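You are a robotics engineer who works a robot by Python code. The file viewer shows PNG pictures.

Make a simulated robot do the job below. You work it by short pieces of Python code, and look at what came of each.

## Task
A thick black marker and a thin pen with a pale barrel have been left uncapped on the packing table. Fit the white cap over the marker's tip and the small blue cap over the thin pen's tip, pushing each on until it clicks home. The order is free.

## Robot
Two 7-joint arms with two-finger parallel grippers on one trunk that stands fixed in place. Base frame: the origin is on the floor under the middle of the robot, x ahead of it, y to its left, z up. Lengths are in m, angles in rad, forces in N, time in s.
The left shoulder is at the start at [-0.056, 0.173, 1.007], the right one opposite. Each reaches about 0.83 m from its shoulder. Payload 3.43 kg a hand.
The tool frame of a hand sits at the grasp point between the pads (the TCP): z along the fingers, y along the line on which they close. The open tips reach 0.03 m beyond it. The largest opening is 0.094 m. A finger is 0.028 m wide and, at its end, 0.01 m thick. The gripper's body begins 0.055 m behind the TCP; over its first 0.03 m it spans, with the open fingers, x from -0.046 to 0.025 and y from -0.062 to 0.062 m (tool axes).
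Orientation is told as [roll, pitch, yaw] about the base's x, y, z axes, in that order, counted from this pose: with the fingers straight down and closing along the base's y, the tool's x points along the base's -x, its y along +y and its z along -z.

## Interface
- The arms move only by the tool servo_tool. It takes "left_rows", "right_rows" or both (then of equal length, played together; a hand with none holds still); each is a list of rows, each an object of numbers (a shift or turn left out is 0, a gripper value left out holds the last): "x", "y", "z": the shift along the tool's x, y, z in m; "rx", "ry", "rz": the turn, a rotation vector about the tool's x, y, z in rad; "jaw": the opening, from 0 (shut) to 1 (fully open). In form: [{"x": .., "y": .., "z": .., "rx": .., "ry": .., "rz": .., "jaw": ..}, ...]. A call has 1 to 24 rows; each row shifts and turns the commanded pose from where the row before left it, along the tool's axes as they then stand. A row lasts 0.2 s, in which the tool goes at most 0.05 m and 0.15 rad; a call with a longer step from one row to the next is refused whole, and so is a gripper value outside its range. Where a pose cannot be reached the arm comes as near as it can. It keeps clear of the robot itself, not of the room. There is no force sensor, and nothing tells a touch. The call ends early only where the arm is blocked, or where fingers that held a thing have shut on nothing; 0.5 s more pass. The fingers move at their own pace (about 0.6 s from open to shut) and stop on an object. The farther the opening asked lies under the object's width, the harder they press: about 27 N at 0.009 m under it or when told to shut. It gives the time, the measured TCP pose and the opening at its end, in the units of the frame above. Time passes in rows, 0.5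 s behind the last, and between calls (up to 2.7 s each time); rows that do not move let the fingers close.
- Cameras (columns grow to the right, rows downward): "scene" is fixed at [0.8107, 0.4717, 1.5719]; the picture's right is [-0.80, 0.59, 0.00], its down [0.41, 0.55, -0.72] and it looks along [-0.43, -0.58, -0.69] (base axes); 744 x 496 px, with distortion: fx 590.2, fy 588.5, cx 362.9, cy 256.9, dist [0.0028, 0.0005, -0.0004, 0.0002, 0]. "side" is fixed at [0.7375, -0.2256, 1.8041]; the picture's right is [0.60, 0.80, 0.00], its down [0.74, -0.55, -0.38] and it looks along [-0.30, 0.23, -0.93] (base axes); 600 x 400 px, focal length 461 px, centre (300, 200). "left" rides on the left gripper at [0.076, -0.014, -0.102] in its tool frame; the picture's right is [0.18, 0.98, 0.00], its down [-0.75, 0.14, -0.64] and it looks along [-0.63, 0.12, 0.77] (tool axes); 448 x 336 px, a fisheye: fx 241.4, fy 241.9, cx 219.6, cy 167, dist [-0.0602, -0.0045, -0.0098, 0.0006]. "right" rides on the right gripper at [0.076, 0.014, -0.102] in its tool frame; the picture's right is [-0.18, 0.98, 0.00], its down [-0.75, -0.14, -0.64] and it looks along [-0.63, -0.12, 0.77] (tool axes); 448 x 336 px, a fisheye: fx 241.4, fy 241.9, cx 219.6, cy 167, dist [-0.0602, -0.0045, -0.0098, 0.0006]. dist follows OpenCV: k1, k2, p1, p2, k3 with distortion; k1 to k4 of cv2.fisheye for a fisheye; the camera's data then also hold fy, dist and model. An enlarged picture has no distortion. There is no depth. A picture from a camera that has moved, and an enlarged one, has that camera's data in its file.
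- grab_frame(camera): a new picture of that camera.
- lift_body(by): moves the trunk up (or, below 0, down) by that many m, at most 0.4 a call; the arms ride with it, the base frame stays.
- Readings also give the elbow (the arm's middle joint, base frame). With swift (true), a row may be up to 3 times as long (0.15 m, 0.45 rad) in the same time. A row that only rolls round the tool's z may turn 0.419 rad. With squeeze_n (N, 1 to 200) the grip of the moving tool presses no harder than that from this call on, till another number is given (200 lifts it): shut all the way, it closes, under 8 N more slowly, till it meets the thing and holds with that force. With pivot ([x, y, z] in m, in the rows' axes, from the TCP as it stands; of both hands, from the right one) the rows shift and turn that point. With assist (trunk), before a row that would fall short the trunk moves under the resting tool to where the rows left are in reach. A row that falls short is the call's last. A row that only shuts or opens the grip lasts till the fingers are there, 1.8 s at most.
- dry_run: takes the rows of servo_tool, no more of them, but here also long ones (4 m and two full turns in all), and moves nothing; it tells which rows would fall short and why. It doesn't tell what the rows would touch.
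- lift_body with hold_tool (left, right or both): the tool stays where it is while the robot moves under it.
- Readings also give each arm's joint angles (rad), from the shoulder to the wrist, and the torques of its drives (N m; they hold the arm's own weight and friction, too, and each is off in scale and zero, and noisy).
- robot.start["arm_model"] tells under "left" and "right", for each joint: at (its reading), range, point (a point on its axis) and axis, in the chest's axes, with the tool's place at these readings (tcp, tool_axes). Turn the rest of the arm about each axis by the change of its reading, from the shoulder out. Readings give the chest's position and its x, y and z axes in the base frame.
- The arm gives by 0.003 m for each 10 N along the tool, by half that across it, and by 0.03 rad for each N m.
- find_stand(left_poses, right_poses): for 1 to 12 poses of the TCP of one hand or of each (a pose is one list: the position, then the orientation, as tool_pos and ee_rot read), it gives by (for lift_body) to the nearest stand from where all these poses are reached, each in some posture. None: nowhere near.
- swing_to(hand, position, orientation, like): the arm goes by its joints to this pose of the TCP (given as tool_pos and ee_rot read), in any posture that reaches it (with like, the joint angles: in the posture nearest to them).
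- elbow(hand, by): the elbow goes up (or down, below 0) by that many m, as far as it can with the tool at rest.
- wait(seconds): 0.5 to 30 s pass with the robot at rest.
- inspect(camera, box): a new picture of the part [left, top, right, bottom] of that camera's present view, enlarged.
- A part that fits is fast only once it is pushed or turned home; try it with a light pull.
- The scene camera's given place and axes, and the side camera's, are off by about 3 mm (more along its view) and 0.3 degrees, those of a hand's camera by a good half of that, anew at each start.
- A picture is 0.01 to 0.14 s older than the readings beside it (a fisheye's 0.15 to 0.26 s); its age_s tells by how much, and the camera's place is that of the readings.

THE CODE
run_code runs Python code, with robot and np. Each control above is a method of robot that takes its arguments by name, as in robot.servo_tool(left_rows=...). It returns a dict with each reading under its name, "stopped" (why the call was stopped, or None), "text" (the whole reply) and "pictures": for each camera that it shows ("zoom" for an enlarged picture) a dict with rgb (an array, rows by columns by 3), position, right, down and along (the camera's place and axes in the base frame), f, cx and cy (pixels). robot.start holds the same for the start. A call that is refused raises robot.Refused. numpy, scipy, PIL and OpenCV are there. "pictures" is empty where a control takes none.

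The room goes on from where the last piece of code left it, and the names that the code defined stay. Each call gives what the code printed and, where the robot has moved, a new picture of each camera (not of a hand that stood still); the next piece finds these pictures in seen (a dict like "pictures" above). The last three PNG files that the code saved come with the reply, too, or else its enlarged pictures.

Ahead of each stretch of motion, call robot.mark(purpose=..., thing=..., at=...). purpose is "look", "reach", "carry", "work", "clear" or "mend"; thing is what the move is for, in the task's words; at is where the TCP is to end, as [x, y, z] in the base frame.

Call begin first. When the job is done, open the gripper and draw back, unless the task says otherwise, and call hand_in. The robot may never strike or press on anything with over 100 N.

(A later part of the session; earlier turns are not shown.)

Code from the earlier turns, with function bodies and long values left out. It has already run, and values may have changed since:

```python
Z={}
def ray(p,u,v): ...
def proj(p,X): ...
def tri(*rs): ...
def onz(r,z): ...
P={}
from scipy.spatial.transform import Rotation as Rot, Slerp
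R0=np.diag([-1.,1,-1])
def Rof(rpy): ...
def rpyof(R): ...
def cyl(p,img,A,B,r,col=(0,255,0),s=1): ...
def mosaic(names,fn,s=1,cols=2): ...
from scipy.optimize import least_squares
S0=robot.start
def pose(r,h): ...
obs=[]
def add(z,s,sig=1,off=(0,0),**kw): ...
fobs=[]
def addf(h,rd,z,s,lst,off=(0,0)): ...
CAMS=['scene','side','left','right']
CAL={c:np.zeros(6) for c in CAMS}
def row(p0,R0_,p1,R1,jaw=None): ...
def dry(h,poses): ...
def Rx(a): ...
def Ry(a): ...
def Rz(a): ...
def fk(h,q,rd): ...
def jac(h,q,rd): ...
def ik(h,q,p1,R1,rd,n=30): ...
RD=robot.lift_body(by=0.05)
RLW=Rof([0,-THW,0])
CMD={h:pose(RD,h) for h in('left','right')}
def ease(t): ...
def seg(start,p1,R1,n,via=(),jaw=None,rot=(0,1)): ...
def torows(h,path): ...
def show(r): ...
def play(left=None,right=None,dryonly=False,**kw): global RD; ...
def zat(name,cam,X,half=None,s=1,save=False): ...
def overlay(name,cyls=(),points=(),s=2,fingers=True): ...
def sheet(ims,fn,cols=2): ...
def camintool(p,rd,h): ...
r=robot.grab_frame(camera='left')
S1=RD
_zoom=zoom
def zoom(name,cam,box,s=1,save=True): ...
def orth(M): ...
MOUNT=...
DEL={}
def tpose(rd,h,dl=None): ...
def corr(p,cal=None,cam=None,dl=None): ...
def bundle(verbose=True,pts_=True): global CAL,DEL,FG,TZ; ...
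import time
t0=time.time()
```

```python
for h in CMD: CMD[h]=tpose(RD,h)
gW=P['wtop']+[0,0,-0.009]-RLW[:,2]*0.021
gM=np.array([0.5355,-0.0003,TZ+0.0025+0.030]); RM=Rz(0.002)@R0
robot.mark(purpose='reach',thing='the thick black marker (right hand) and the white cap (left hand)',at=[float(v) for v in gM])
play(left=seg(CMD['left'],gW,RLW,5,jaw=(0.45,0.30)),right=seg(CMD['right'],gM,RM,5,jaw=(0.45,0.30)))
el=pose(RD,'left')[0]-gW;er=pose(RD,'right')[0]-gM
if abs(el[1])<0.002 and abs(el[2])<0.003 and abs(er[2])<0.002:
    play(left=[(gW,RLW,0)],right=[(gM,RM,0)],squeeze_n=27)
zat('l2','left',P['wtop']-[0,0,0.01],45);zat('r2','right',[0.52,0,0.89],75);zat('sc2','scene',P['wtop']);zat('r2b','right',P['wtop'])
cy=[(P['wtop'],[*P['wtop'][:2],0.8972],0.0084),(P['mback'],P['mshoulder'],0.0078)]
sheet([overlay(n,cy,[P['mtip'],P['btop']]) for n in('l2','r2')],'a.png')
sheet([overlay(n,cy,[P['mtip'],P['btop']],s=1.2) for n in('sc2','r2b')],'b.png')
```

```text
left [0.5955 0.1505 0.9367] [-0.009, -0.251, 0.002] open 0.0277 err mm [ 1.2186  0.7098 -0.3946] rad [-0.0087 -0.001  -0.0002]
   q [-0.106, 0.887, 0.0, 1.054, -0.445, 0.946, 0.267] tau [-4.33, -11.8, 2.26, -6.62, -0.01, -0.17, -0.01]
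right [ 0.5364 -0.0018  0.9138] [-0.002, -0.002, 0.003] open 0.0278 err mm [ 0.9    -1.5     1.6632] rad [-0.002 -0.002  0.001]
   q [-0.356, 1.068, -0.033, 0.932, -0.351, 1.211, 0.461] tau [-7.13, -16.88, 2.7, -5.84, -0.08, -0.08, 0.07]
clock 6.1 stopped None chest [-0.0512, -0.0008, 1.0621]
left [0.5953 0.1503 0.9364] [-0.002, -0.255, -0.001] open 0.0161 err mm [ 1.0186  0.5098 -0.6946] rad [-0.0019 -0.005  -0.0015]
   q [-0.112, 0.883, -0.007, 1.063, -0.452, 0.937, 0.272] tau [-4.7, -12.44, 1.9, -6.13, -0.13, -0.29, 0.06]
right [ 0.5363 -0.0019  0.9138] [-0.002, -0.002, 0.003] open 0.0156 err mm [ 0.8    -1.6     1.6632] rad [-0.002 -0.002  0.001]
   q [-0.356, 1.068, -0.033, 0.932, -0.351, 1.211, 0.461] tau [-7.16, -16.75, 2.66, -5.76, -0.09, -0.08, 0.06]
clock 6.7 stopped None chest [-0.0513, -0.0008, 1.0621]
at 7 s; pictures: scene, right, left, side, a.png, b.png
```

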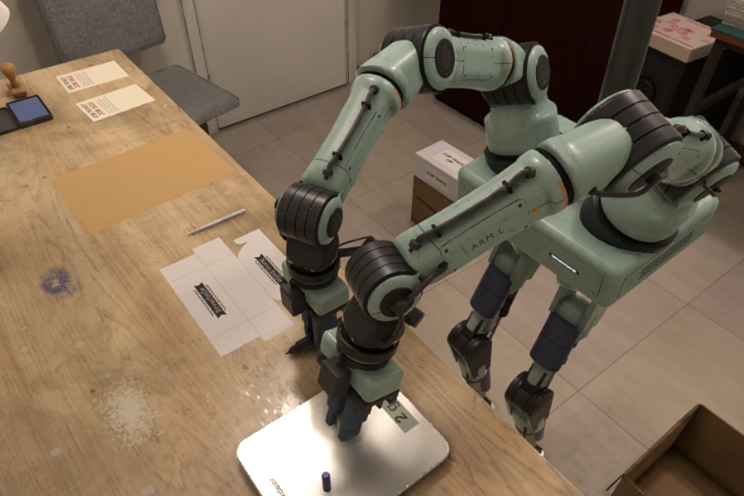

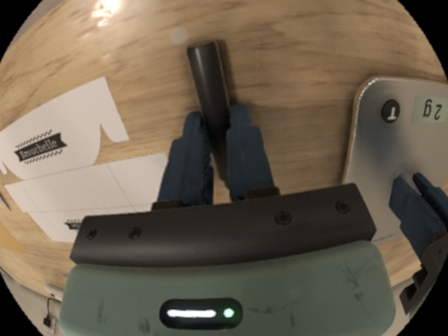

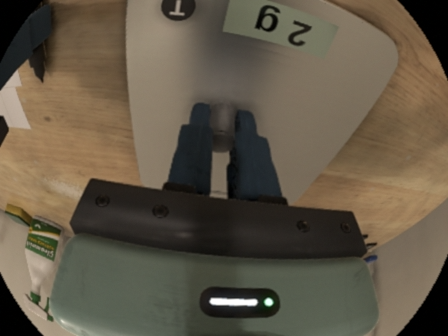

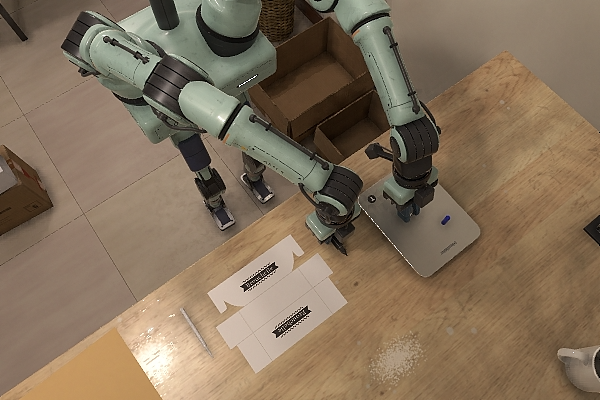

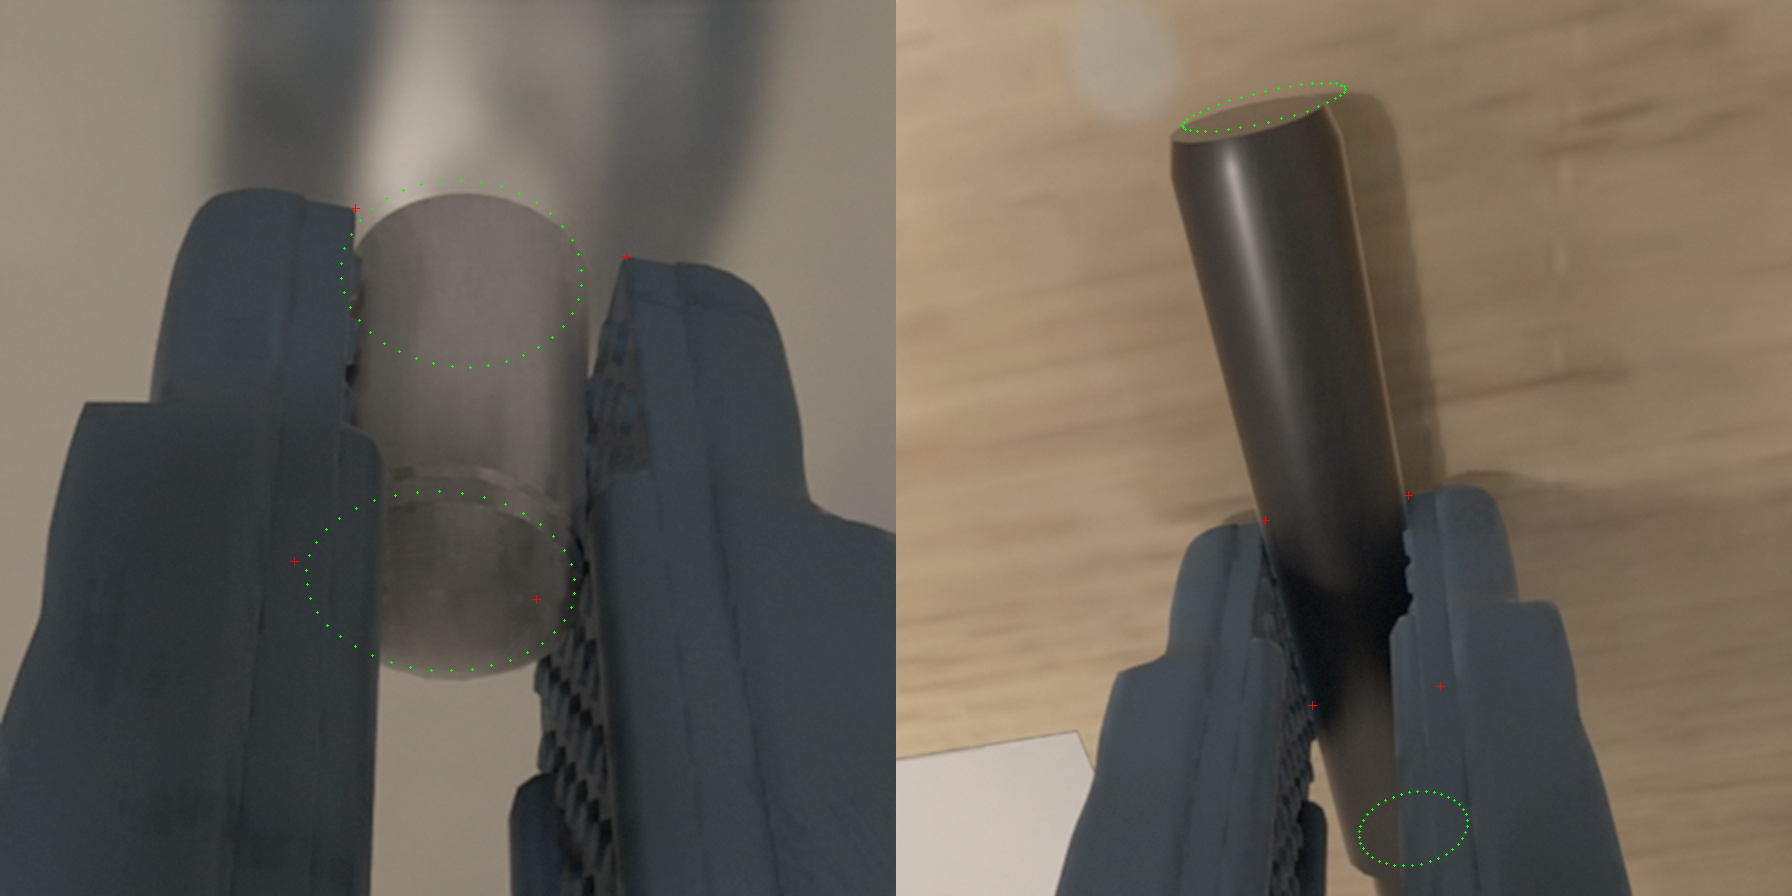

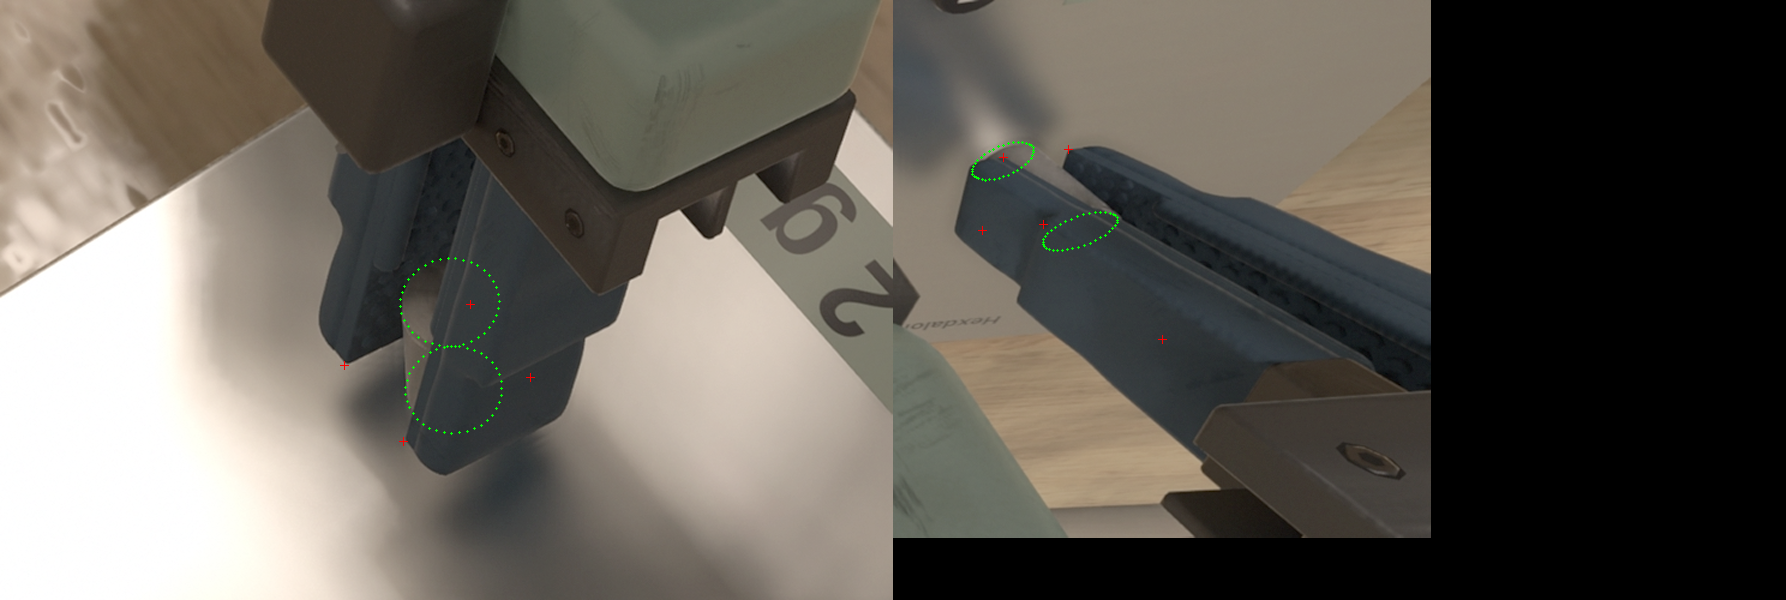

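```python
G1=RD
pl,Rl=pose(RD,'left');pr,Rr=pose(RD,'right')
mouthL=Rl.T@(np.array([0.6002,0.1502,0.8978])-pl);mouthL[1]=0
axL=Rl.T@[0,0,-1.];axL[1]=0;axL/=np.linalg.norm(axL)
tipR=Rr.T@(P['mtip']-pr);tipR[1]=0
print(mouthL,axL,tipR)
def joinposes(J,el,lean,rollL,gap,yaw=0):
    B=Rz(yaw)@Rx(el)
    RR=B@Ry(-lean)@Rz(np.pi/2)@R0;a=-RR[:,0]
    th=np.arctan2(axL[0],axL[2])
    RL=B@Ry(-rollL)@Rx(-np.pi/2)@Rof([0,-th,0])
    return (J+a*gap-RL@mouthL,RL),(J-RR@tipR,RR),a
def hidden(X,cam,poses,op=0.016):
    d=cam-X;L=np.linalg.norm(d);d/=L;S=X+np.outer(np.linspace(0.002,min(0.4,L-0.02),400),d);out=[]
    for nm,(p,R) in poses.items():
        T=(S-p)@R;x,y,z=T.T
        if ((abs(x)<0.014)&(abs(y)>op/2)&(abs(y)<op/2+0.012)&(z<0.03)&(z>-0.055)).any(): out.append(nm+'fing')
        if ((abs(x)<0.025)&(abs(y)<0.058)&(z<-0.055)&(z>-0.11)).any() or ((x>-0.046)&(x<0)&(abs(y)<0.02)&(z<-0.055)&(z>-0.10)).any(): out.append(nm+'body')
        if ((np.hypot(x,y)<0.05)&(z<-0.11)&(z>-0.25)).any(): out.append(nm+'wrist')
    return out
J=np.array([0.53,0.03,1.02])
for el,lean,rl in((0.25,0.0,0),(0.25,0.3,0),(0.25,0.45,0),(0.0,0.45,0),(0.15,0.5,0),(0.25,0.6,0),(0.4,0.6,0)):
    Lp,Rp,a=joinposes(J,el,lean,rl,0.008)
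    print(el,lean,rl,Lp[0],Rp[0])
    for c in('scene','side'):
        print('  ',c,[hidden(J+a*s,S0['pictures'][c]['position'],{'L':Lp,'R':Rp}) for s in(-0.1,-0.035,-0.022,0,0.008)])
    print('  ',ik('left',RD['left_joint angles'],*Lp,RD),'\n  ',ik('right',RD['right_joint angles'],*Rp,RD))
```

```text
[0.005  0.     0.0386] [0.2522 0.     0.9677] [-0.0569  0.      0.0262]
0.25 0.0 0 [0.5251 0.0752 1.0315] [ 0.53   -0.0316  1.0313]
   scene [['Rfing'], [], [], ['Lfing'], ['Lfing']]
   side [['Rwrist'], ['Rbody', 'Rwrist'], ['Rwrist'], [], []]
   (array([ 0.673 ,  0.8693,  0.872 ,  1.4895,  0.5084,  0.7945, -0.3565]), np.float64(6.3238048824183695e-16), array([0.2083, 0.3708, 1.1746]), array([0.4734, 0.2674, 1.0805])) 
   (array([-0.1059,  0.8587,  0.4015,  0.9467, -0.4272,  1.3667, -1.1338]), np.float64(3.2988394209172655e-16), array([ 0.2538, -0.1986,  1.2299]), array([ 0.53  , -0.0823,  1.23  ]))
0.25 0.3 0 [0.5251 0.0752 1.0315] [ 0.5222 -0.0313  1.0302]
   scene [['Rfing'], [], [], ['Lfing'], ['Lfing']]
   side [[], ['Rbody'], [], [], []]
   (array([ 0.673 ,  0.8693,  0.872 ,  1.4895,  0.5084,  0.7945, -0.3565]), np.float64(6.3238048824183695e-16), array([0.2083, 0.3708, 1.1746]), array([0.4734, 0.2674, 1.0805])) 
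   (array([-0.0867,  0.6252,  0.3592,  1.4151, -0.5507,  0.8757, -0.9541]), np.float64(4.625516556001411e-16), array([ 0.2087, -0.2279,  1.2822]), array([ 0.4617, -0.0798,  1.22  ]))
0.25 0.45 0 [0.5251 0.0752 1.0315] [ 0.5186 -0.031   1.0288]
   scene [['Rfing'], [], [], ['Lfing'], ['Lfing']]
   side [[], [], [], [], []]
   (array([ 0.673 ,  0.8693,  0.872 ,  1.4895,  0.5084,  0.7945, -0.3565]), np.float64(6.3238048824183695e-16), array([0.2083, 0.3708, 1.1746]), array([0.4734, 0.2674, 1.0805])) 
   (array([-0.1339,  0.5425,  0.2828,  1.5943, -0.6731,  0.6511, -0.8028]), np.float64(4.905330248408014e-16), array([ 0.1888, -0.2291,  1.3008]), array([ 0.4294, -0.0766,  1.2077]))
0.0 0.45 0 [0.5251 0.0766 1.02  ] [ 0.5186 -0.0269  1.0436]
   scene [[], [], [], [], ['Lfing']]
   side [[], ['Rfing'], [], [], []]
   (array([ 0.7674,  1.062 ,  0.9888,  1.475 ,  0.5898,  0.837 , -0.4776]), np.float64(4.741438015801309e-16), array([0.213 , 0.3904, 1.1131]), array([0.4734, 0.275 , 1.0199])) 
   (array([-0.3411,  0.5848,  0.148 ,  1.495 , -0.8112,  0.8686, -0.7342]), np.float64(3.186704200190557e-16), array([ 0.1901, -0.19  ,  1.3053]), array([ 0.4294, -0.0269,  1.2282]))
0.15 0.5 0 [0.5251 0.0761 1.027 ] [ 0.5174 -0.0297  1.0343]
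   scene [[], [], [], ['Lfing'], ['Lfing']]
   side [[], [], [], [], []]
   (array([ 0.7178,  0.9439,  0.9237,  1.4866,  0.5446,  0.8081, -0.4087]), np.float64(6.966029526801037e-16), array([0.2104, 0.3806, 1.1508]), array([0.4734, 0.2723, 1.0565])) 
   (array([-0.2528,  0.5304,  0.1822,  1.6127, -0.7875,  0.6664, -0.7007]), np.float64(4.61580892366104e-16), array([ 0.1823, -0.2122,  1.3095]), array([ 0.4191, -0.0565,  1.2122]))
0.25 0.6 0 [0.5251 0.0752 1.0315] [ 0.5152 -0.0305  1.0269]
   scene [[], [], [], ['Lfing'], ['Lfing']]
   side [[], [], [], [], []]
   (array([ 0.673 ,  0.8693,  0.872 ,  1.4895,  0.5084,  0.7945, -0.3565]), np.float64(6.3238048824183695e-16), array([0.2083, 0.3708, 1.1746]), array([0.4734, 0.2674, 1.0805])) 
   (array([-0.2601,  0.4817,  0.1202,  1.7499, -0.8902,  0.4366, -0.5417]), np.float64(4.175149946124678e-16), array([ 0.1708, -0.2191,  1.3174]), array([ 0.3994, -0.0723,  1.1909]))
0.4 0.6 0 [0.5251 0.0729 1.0381] [ 0.5152 -0.0308  1.0178]
   scene [['Rfing'], [], [], ['Lfing'], ['Lfing']]
   side [[], [], [], [], []]
   (array([ 0.586 ,  0.7673,  0.781 ,  1.4865,  0.4413,  0.7823, -0.2676]), np.float64(9.197132268027832e-16), array([0.205 , 0.3523, 1.2071]), array([0.4735, 0.2557, 1.1153])) 
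   (array([-0.1134,  0.4802,  0.2255,  1.7941, -0.8197,  0.3029, -0.5824]), np.float64(4.455616851058764e-16), array([ 0.1744, -0.2403,  1.3099]), array([ 0.3994, -0.0967,  1.1737]))
at 7 s; pictures: none, as the robot has not moved
```

```python
J=np.array([0.53,0.03,1.03])
Lp,Rp,a=joinposes(J,0.1,0.45,0.45,0.008)
for c in('scene','side'):
    print('  ',c,[hidden(J+a*s,S0['pictures'][c]['position'],{'L':Lp,'R':Rp}) for s in(-0.1,-0.035,-0.022,0,0.008)])
print('  ',ik('left',RD['left_joint angles'],*Lp,RD),'\n  ',ik('right',RD['right_joint angles'],*Rp,RD))
n=19
pL=seg(CMD['left'],*Lp,n,via=[CMD['left'][0]+[0,0,0.10],Lp[0]+a*0.06],rot=(0.08,0.95))
pR=seg(CMD['right'],*Rp,n,via=[CMD['right'][0]+[0,0,0.09],Rp[0]-a*0.01],rot=(0.08,0.95))
robot.mark(purpose='carry',thing="the white cap to the marker's tip",at=[float(v) for v in Lp[0]])
play(left=pL,right=pR)
def joinviews(tag,tipR,rp,neck,rc,lc,plen):
    pl,Rl=tpose(RD,'left');pr,Rr=tpose(RD,'right')
    T=pr+Rr@tipR;aa=-Rr[:,0];Mo=pl+Rl@mouthL;ac=Rl@axL
    cy=[(Mo,Mo-ac*lc,rc),(T-aa*neck,T-aa*plen,rp)]
    zat('l'+tag,'left',Mo+ac*0.012,60);zat('sc'+tag,'scene',T-aa*0.02);zat('si'+tag,'side',T-aa*0.02);zat('r'+tag,'right',T-aa*0.07,80)
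    sheet([overlay('l'+tag,cy,[T]),overlay('r'+tag,cy,[T])],'a.png')
    sheet([overlay('sc'+tag,cy,[T])],'b.png');sheet([overlay('si'+tag,cy,[T],s=2.5)],'c.png')
joinviews('3',tipR,0.0078,0.021,0.0084,0.0285,0.1135)
```

```text
scene [[], [], [], [], ['Lfing']]
   side [[], [], [], [], []]
   (array([ 0.8032,  1.131 ,  1.1251,  1.4466,  0.4051,  0.8322, -0.793 ]), np.float64(3.1776261090138307e-16), array([0.2117, 0.3956, 1.0935]), array([0.4791, 0.2762, 1.0298])) 
   (array([-0.2684,  0.553 ,  0.2009,  1.5192, -0.7453,  0.8054, -0.7693]), np.float64(3.441870337410096e-16), array([ 0.1866, -0.206 ,  1.3068]), array([ 0.4294, -0.0474,  1.2315]))
left [0.5265 0.079  1.0338] [-1.592, -0.46, 0.236] open 0.0161 err mm [0.9123 2.4199 1.2685] rad [-0.0063 -0.0015 -0.0026]
   q [0.768, 1.079, 1.031, 1.438, 0.536, 0.874, -0.876] tau [-3.38, -10.56, 6.88, -1.73, 0.8, 0.54, 0.01]
right [ 0.5183 -0.0283  1.0492] [-0.455, -0.101, 1.575] open 0.0156 err mm [-0.289   0.6615  1.3746] rad [ 0.001  -0.005   0.0037]
   q [-0.276, 0.546, 0.188, 1.524, -0.737, 0.799, -0.78] tau [-5.2, -12.38, 4.39, -6.11, -0.22, -0.44, 0.01]
clock 11.0 stopped None chest [-0.0512, -0.0008, 1.0621]
at 11 s; pictures: scene, right, left, side, a.png, b.png, c.png
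```

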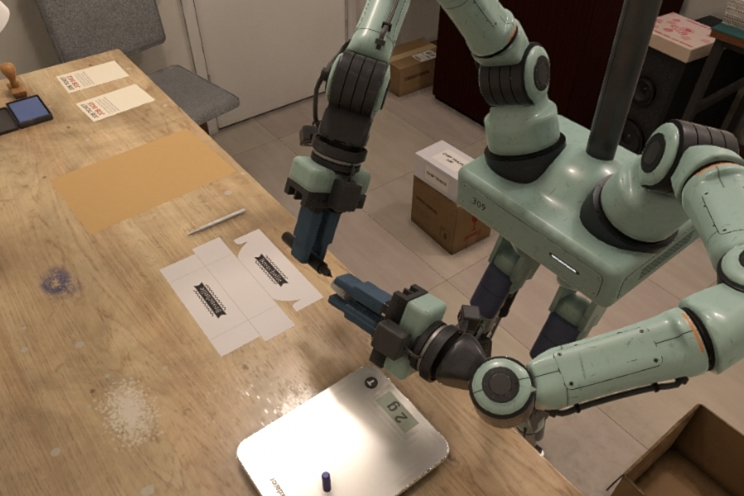

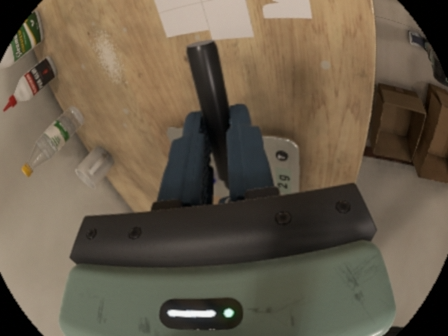

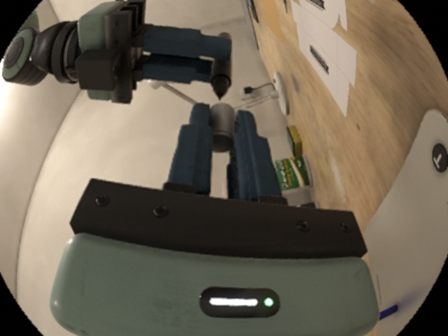

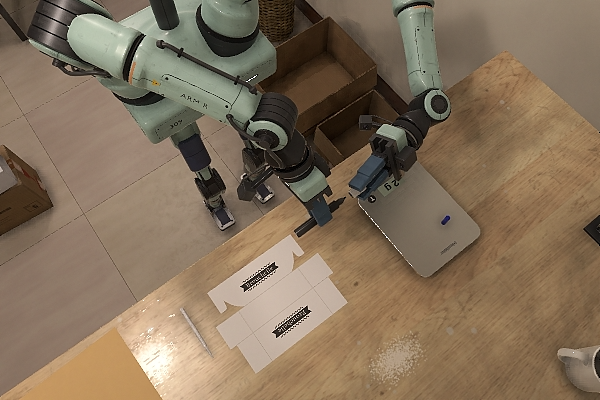

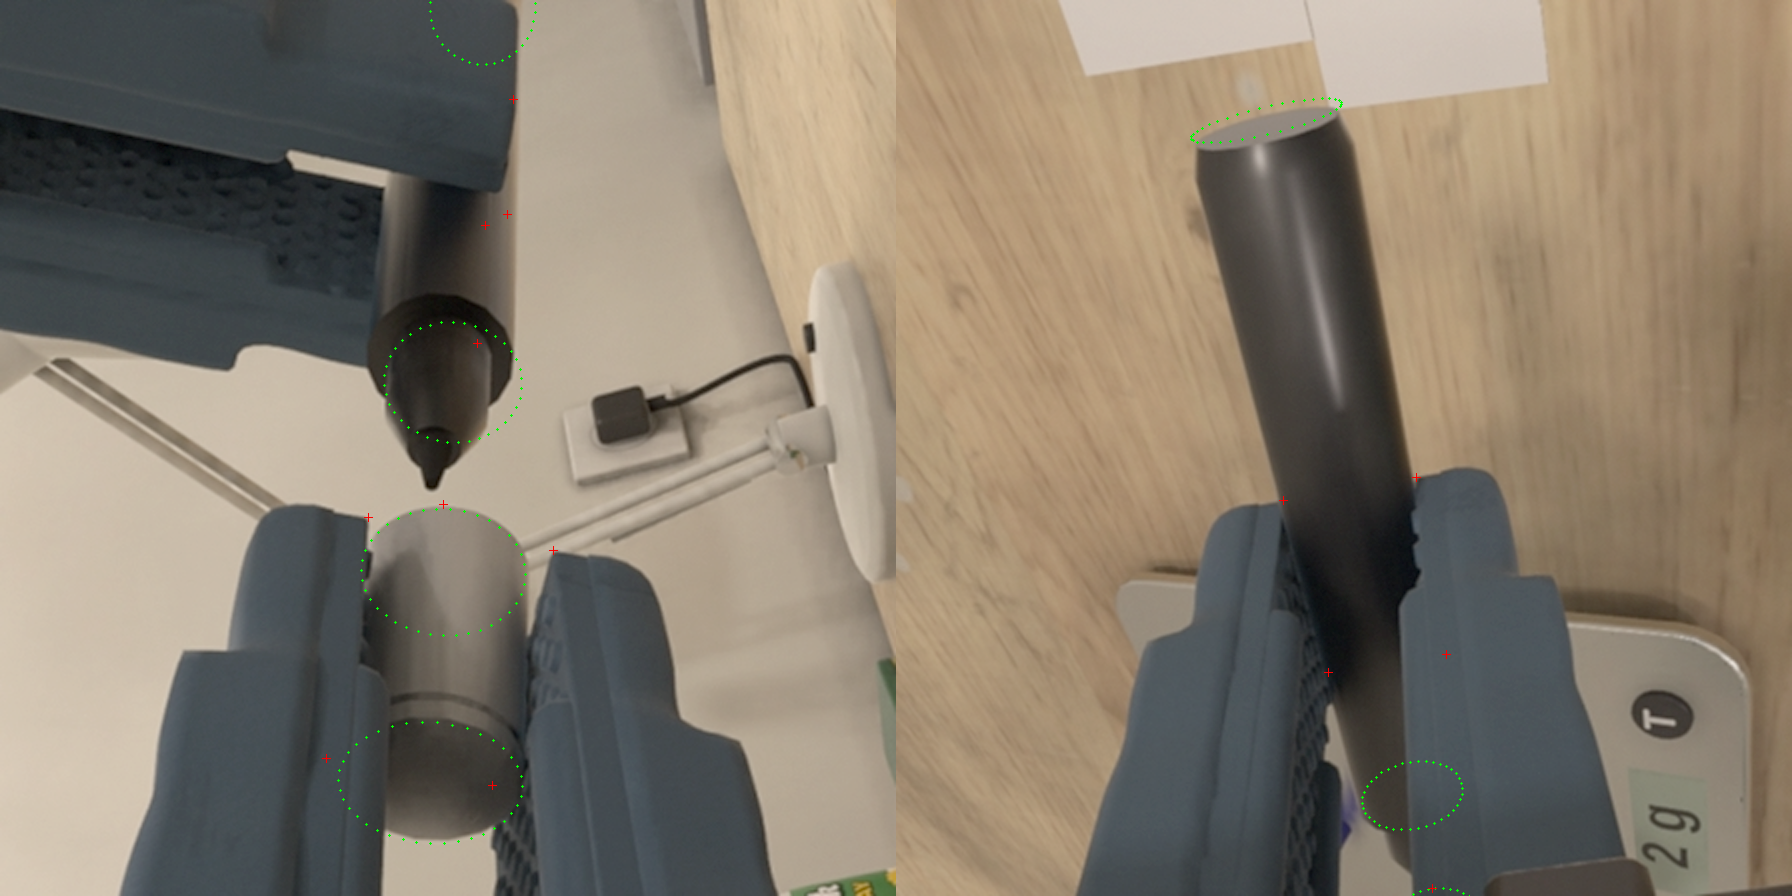

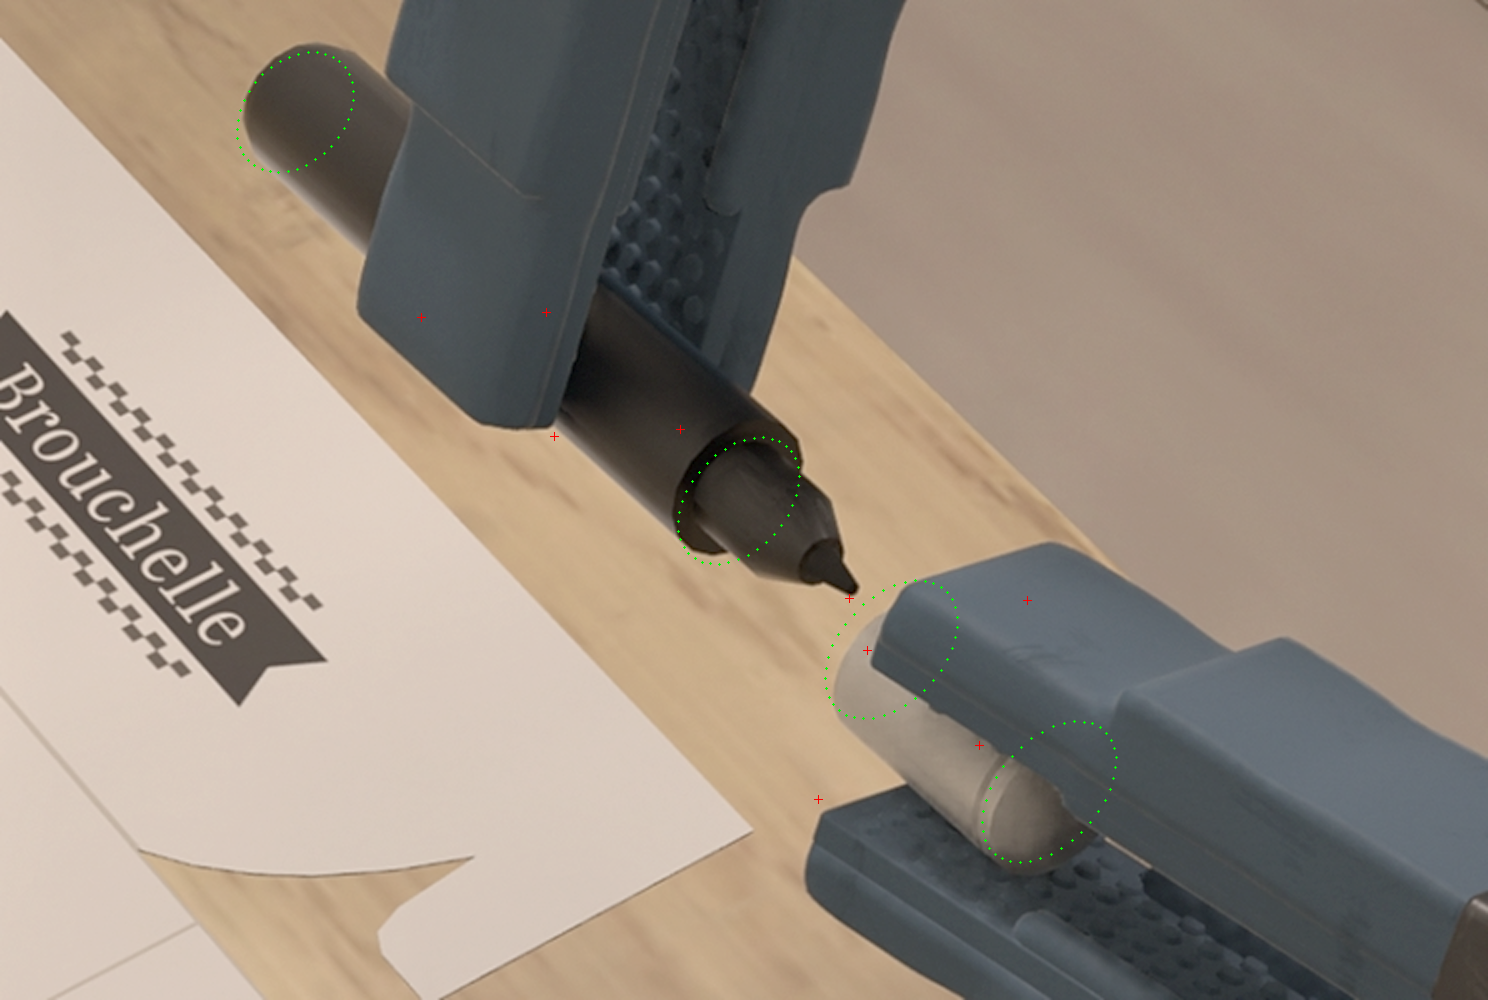

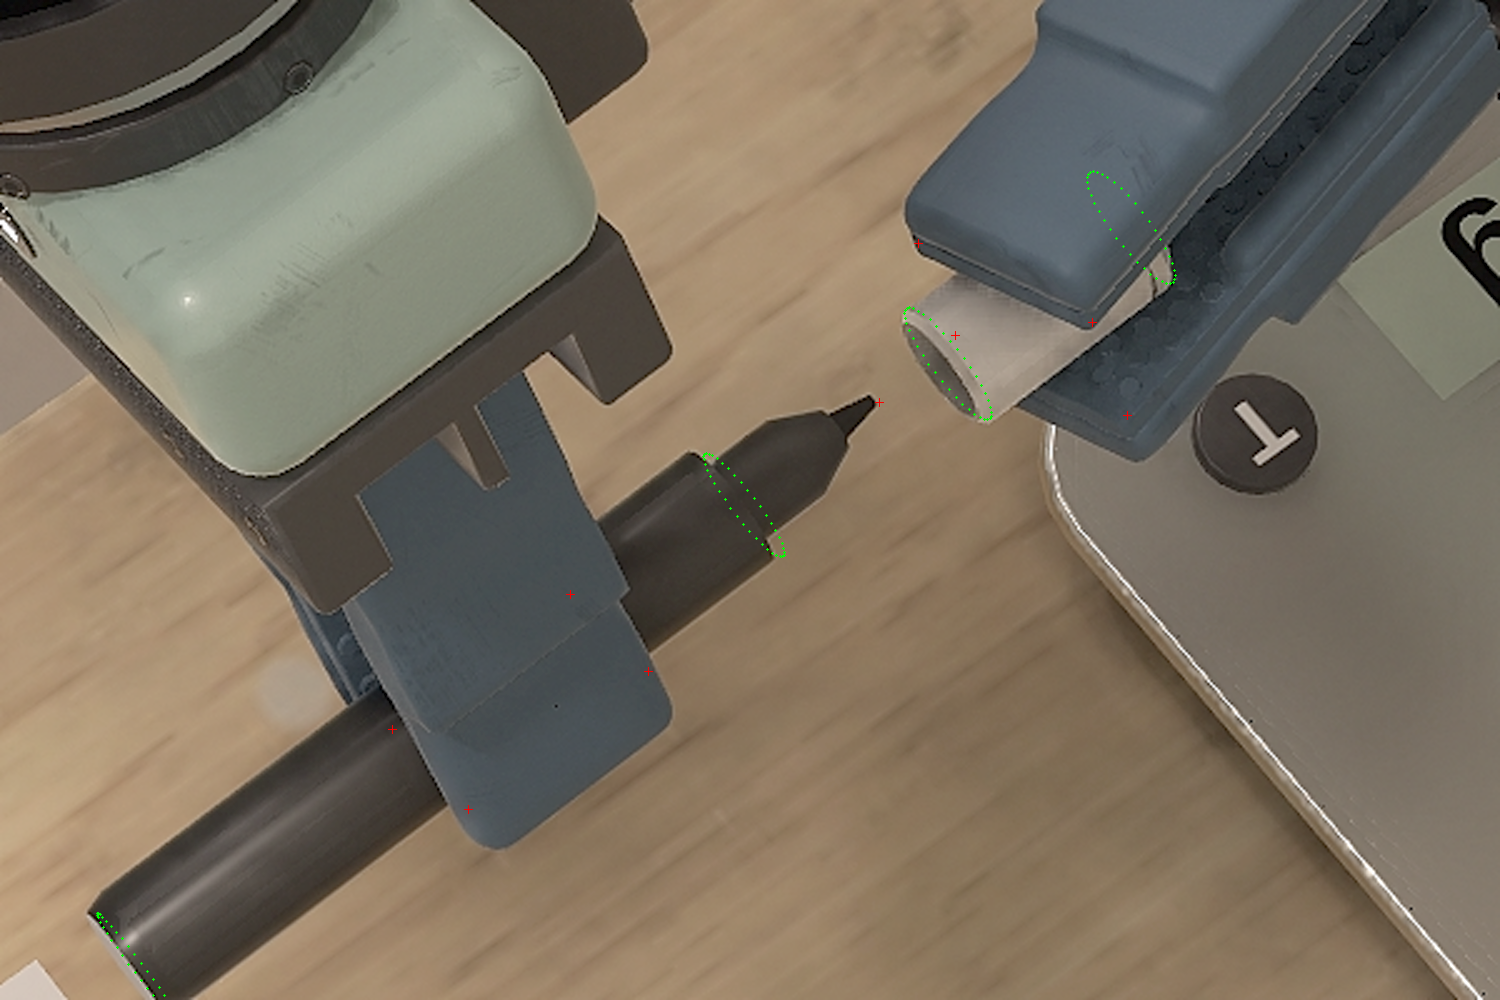

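```python
S3=RD
add('l3',2,t3=(431.5,486),s3=(440,356),m3=(444,570));add('l3',2,2,c3=(432,781))
add('sc3',2,t3=(854,590),s3=(737,488));add('sc3',2,2,m3=(897,662),c3=(1053,804))
add('si3',2.5,t3=(873,400),s3=(734.5,505),m3=(946,368))
addf('left',S3,'l3',2,[(1,-1,368,518),(1,1,553,552)])
addf('left',S3,'sc3',2,[(-1,-1,871,663),(-1,1,822,813)]);addf('right',S3,'sc3',2,[(-1,-1,555,426)])
addf('left',S3,'si3',2.5,[(1,-1,915,249),(-1,-1,1089,330)])
bundle(pts_=False)
pl,Rl=tpose(RD,'left');pr,Rr=tpose(RD,'right')
for k in('t3','s3'): print(k,P[k],Rr.T@(P[k]-pr))
for k in('m3','c3'): print(k,P[k],Rl.T@(P[k]-pl),'in R',Rr.T@(P[k]-pr))
print('cap axis in R',Rr.T@Rl@axL,'model mouth in R',Rr.T@(pl+Rl@mouthL-pr))
```

```text
mback si_mark [0.8391 2.0653]
d3 l_cap [-2.7352 -0.9159]
d3 si_disp [ 0.8933 -2.83  ]
s3 l3 [0.1192 2.1707]
s3 si3 [-3.7728  0.8373]
right -1 1 r_f2 [-0.8804 -8.8895]
left -1 1 l1 [ 0.2463 -3.7923]
left 1 -1 si3 [ 3.3135 -0.7427]
left -1 -1 si3 [ 3.1372 -1.6   ]
scene [-0.0001  0.0046  0.001  -0.0013  0.0045  0.0055]
side [-0.0014 -0.0006 -0.0003 -0.0012 -0.0028  0.0007]
left [-0.0007  0.0017 -0.0042  0.0004 -0.0001 -0.0017]
right [ 0.0001  0.0001 -0.0005  0.0007 -0.0021  0.0008]
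(0.0, 'left') [-0.0002 -0.0009 -0.0001  0.0004  0.0004  0.0005]
(0.0, 'right') [-0.0001 -0.0002 -0.0002 -0.0002  0.0008  0.0003]
(4.3, 'left') [-0.0003  0.0006 -0.0001  0.0008  0.001  -0.001 ]
(4.3, 'right') [ 0.0006  0.0006  0.0006  0.0009 -0.0006 -0.0022]
(11.0, 'left') [ 0.0004  0.0002 -0.0007 -0.     -0.0001  0.0014]
(11.0, 'right') [-0.0004 -0.0004  0.0006  0.     -0.     -0.    ]
finger,table [0.0137 0.0296 0.0009 0.8801] [0.0001 0.0004 0.0001 0.0007] cost 62.20811793882832
t3 [0.5285 0.0301 1.0317] [-0.0566  0.0008  0.0262]
s3 [0.5283 0.008  1.0296] [-0.0345  0.001   0.026 ]
m3 [0.5307 0.0407 1.0314] [0.0055 0.     0.0384] in R [-0.0672 -0.0006  0.0285]
c3 [0.5308 0.0693 1.034 ] [-0.0017  0.0001  0.0106] in R [-0.0958 -0.0007  0.0288]
cap axis in R [ 1.      0.0015 -0.0088] model mouth in R [-0.0671 -0.0012  0.0285]
at 11 s; pictures: none, as the robot has not moved
```

```python
aW=-Rr[:,0]
lat=Rr@np.array([0,0.0015,-0.0023])
p0,Rc=CMD['left'];p1=p0+lat-aW*0.0185
robot.mark(purpose='work',thing="the white cap onto the marker's tip",at=[float(v) for v in p1])
play(left=seg(CMD['left'],p1,Rc,5,via=[p0+lat-aW*0.005]))
tipR=np.array([-0.0566,0.0008,0.0261]);mouthL=np.array([0.0055,0,0.0384])
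joinviews('4',tipR,0.0081,0.022,0.0084,0.0285,0.1135)
```

```text
left [0.5247 0.0592 1.0344] [-1.592, -0.458, 0.236] open 0.0161 err mm [1.3929 1.1772 2.3343] rad [-0.0067  0.0005 -0.0026]
   q [0.757, 1.1, 1.056, 1.471, 0.52, 0.813, -0.876] tau [-3.44, -10.57, 6.85, -1.46, 0.75, 0.55, 0.01]
right [ 0.5181 -0.0283  1.0487] [-0.455, -0.101, 1.575] open 0.0156 err mm [-0.489   0.6615  0.8746] rad [ 0.001  -0.005   0.0037]
   q [-0.276, 0.546, 0.188, 1.527, -0.737, 0.796, -0.778] tau [-5.73, -13.26, 4.29, -5.98, -0.31, -0.53, 0.03]
clock 12.5 stopped None chest [-0.0491, 0.0007, 1.0625]
at 12 s; pictures: scene, left, side, a.png, b.png, c.png
```

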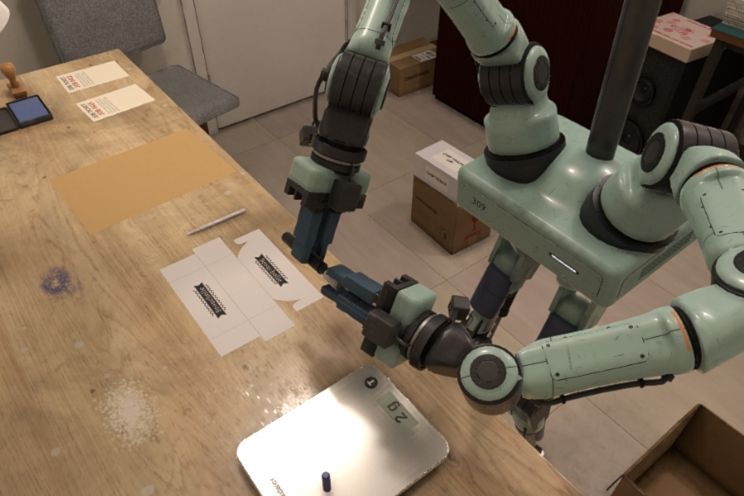

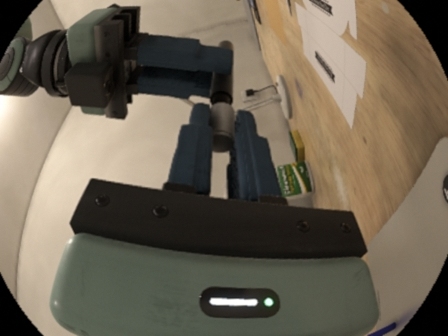

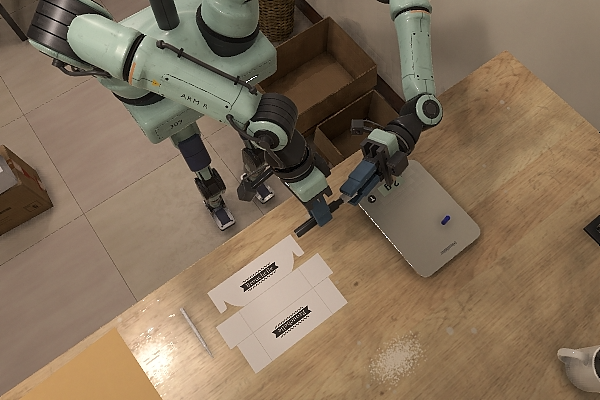

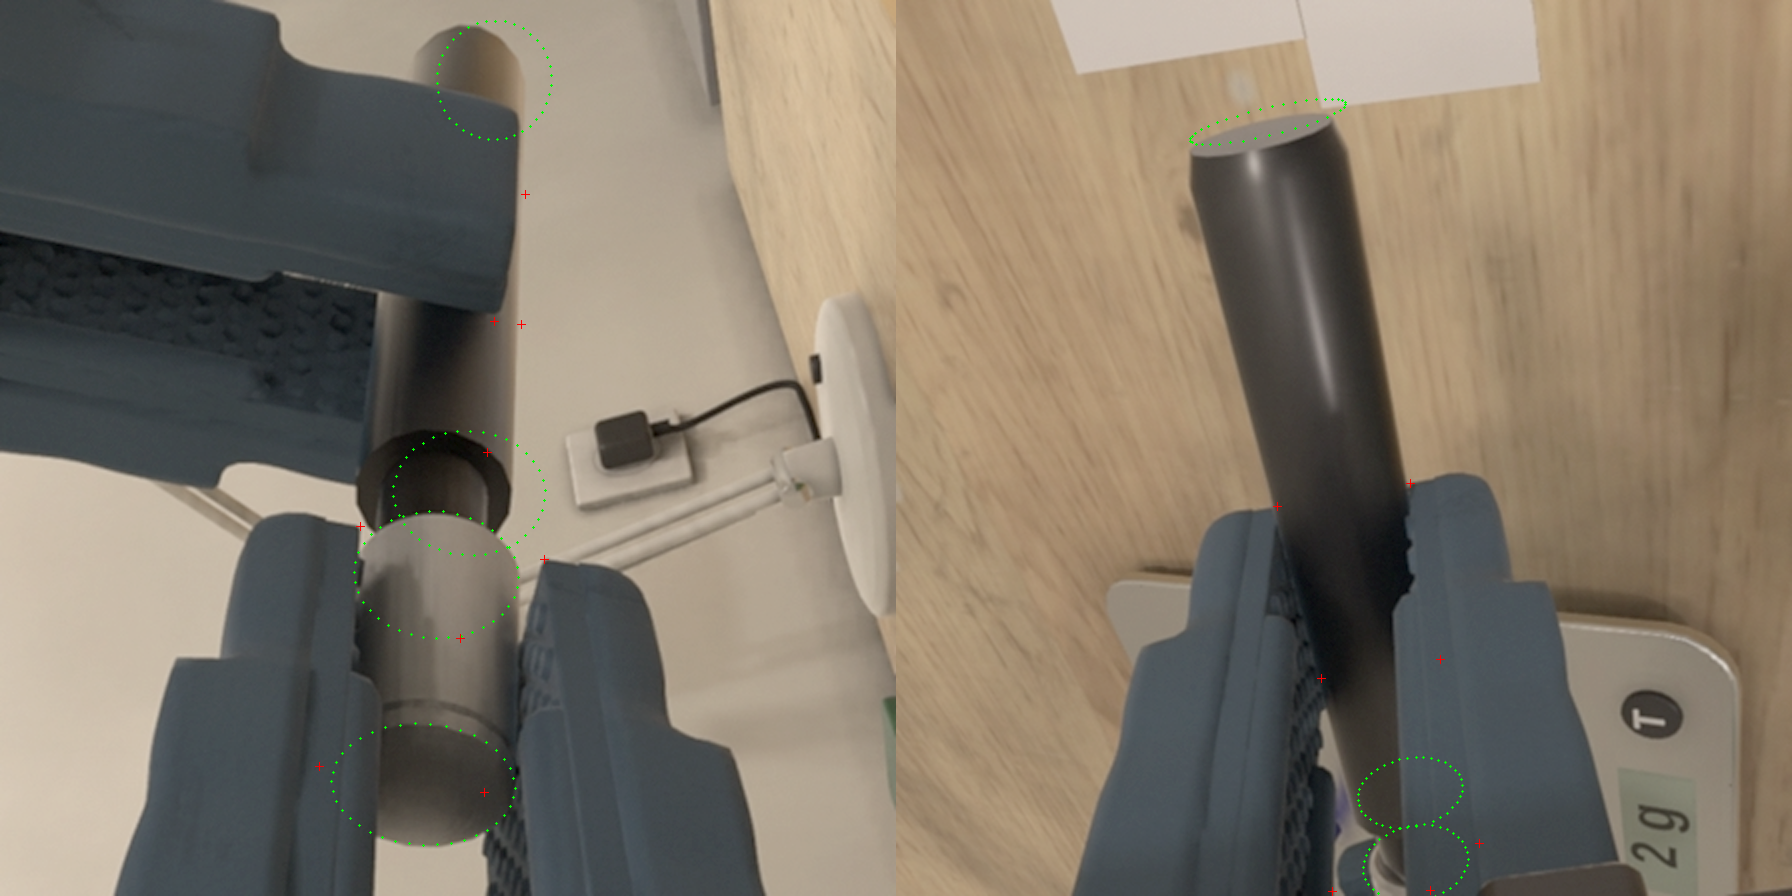

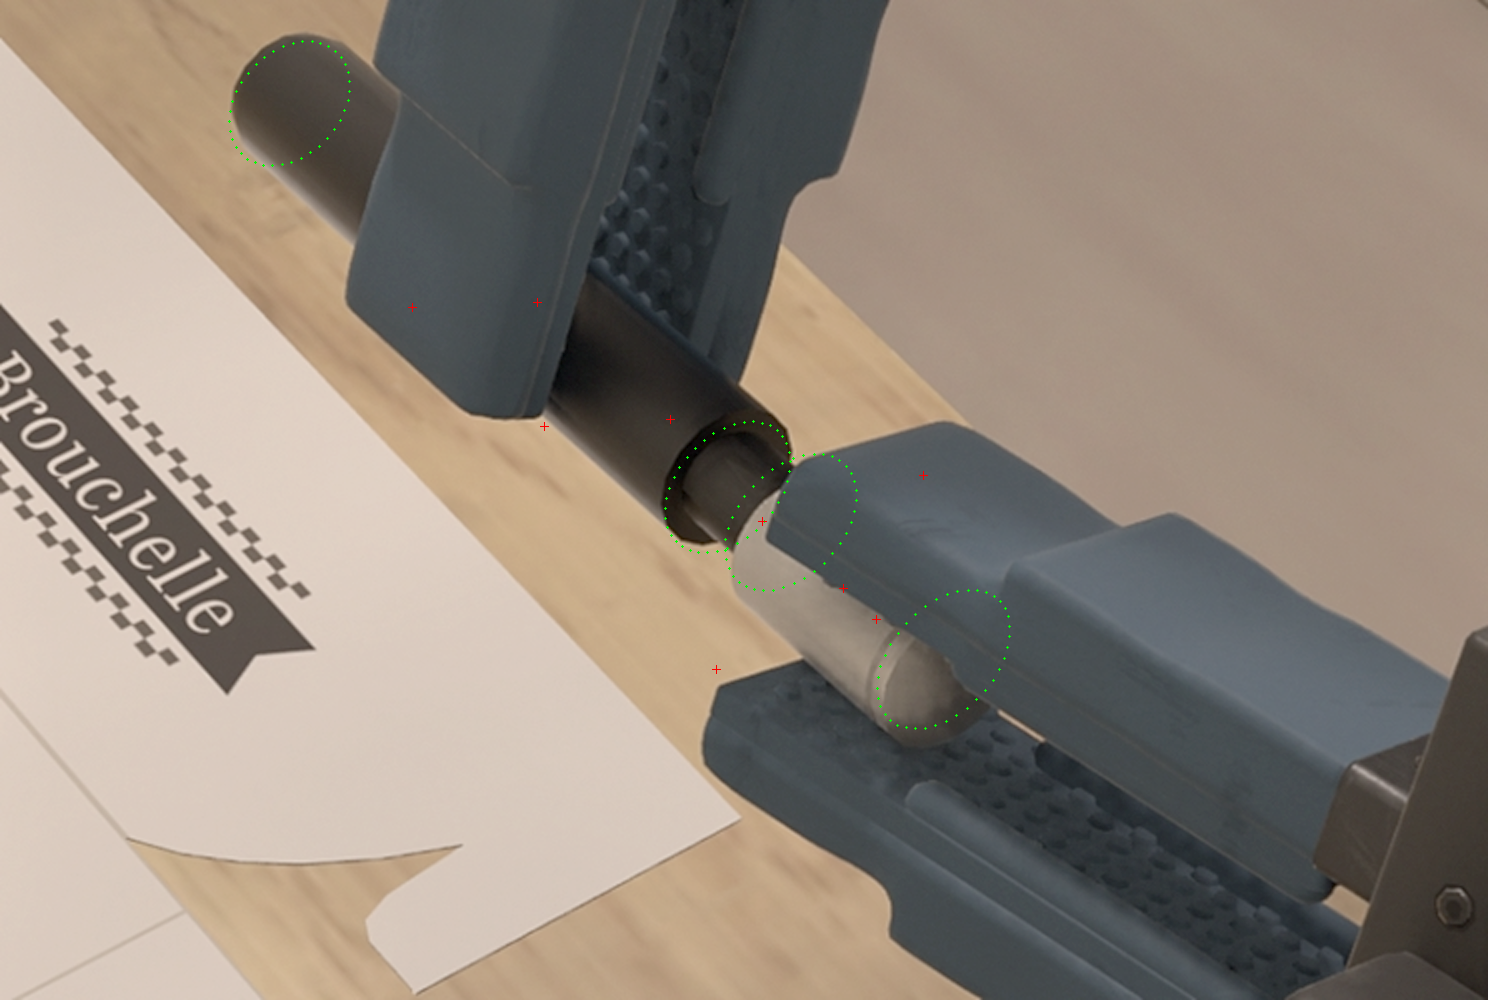

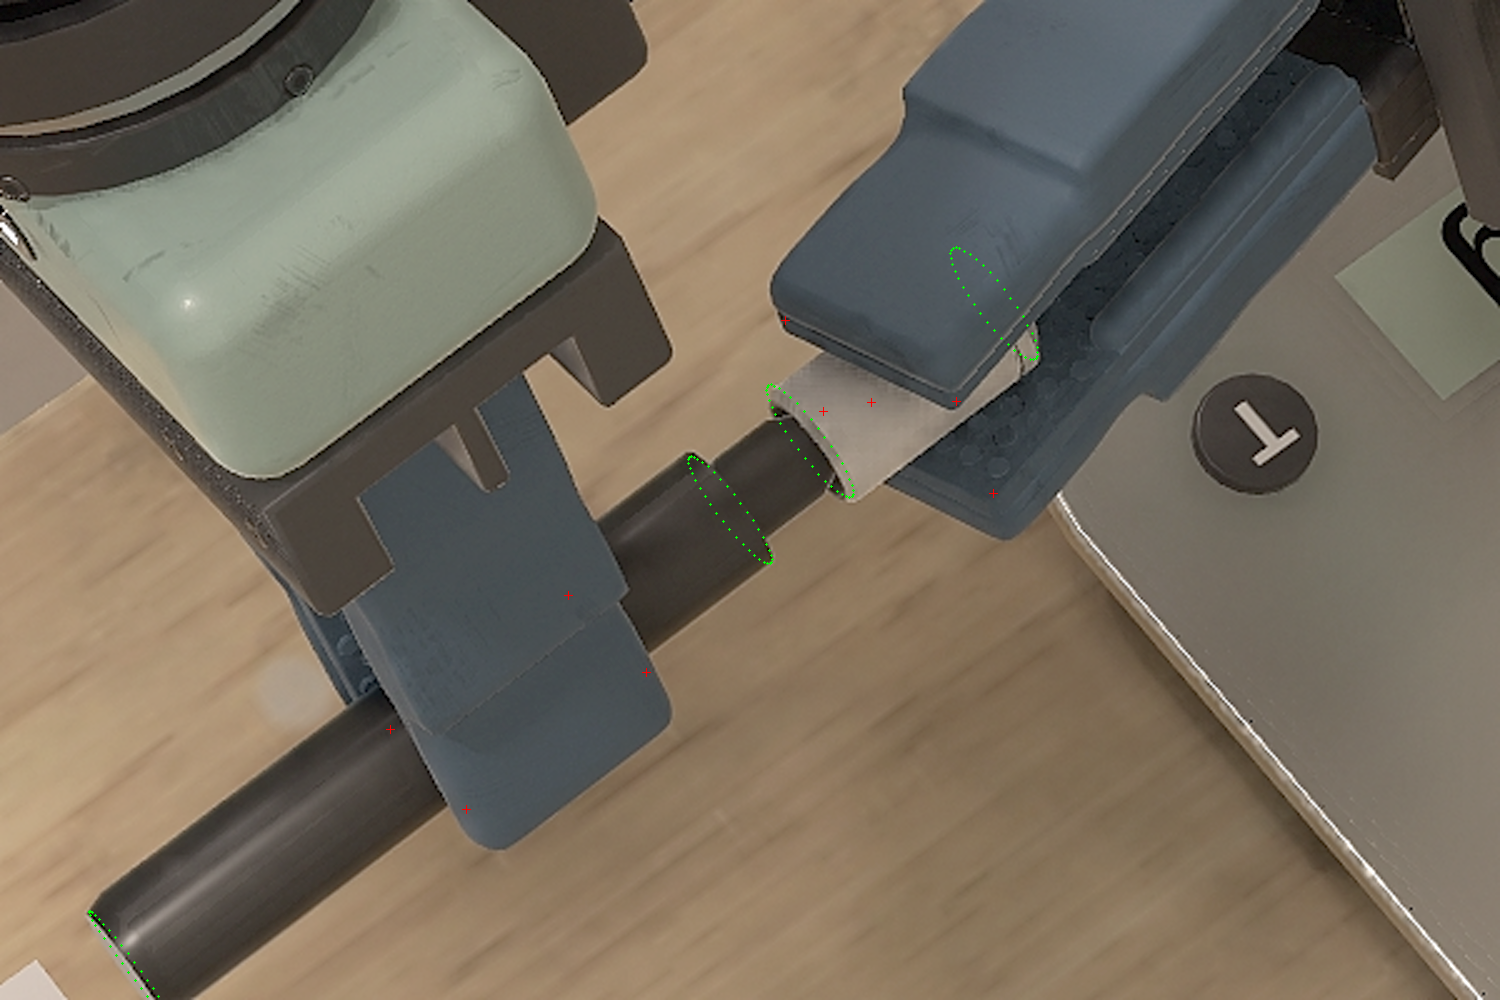

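```python
S4=RD
lat=Rr@np.array([0,0,-0.0005])
p0,Rc=CMD['left'];p1=p0+lat-aW*0.020
robot.mark(purpose='work',thing="push the white cap home on the marker",at=[float(v) for v in p1])
play(left=seg(CMD['left'],p1,Rc,7,via=[p0+lat-aW*0.003]))
def force(r,r0):
    for h in('left','right'):
        Jm=jac(h,r[h+'_joint angles'],r);dt=np.array(r[h+'_joint torques'])-r0[h+'_joint torques']
        print(h,'F~',np.linalg.lstsq(Jm[:3].T,dt,rcond=None)[0],'moved mm',(pose(r,h)[0]-pose(r0,h)[0])*1000)
force(RD,S4)
joinviews('5',tipR,0.0081,0.022,0.0084,0.0285,0.1135)
```

```text
left [0.5246 0.0441 1.0318] [-1.591, -0.46, 0.241] open 0.0161 err mm [1.4292 6.0213 1.304 ] rad [-0.0054 -0.0013  0.0029]
   q [0.735, 1.112, 1.061, 1.485, 0.527, 0.771, -0.888] tau [-6.4, -9.56, 6.93, 0.17, 0.44, 0.85, 0.07]
right [ 0.5195 -0.0339  1.0489] [-0.451, -0.09, 1.567] open 0.0156 err mm [ 0.911  -4.9385  1.0746] rad [-0.01   -0.001  -0.0039]
   q [-0.274, 0.545, 0.183, 1.527, -0.742, 0.801, -0.775] tau [-10.21, -11.84, 7.51, -5.81, 0.47, -1.68, 0.09]
clock 14.2 stopped None chest [-0.0491, 0.0007, 1.0625]
left F~ [ 0.1529 -5.9922 -0.9856] moved mm [ -0.1 -15.1  -2.6]
right F~ [0.3558 8.1407 0.1597] moved mm [ 1.4 -5.6  0.2]
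at 14 s; pictures: scene, right, left, side, a.png, b.png, c.png
```

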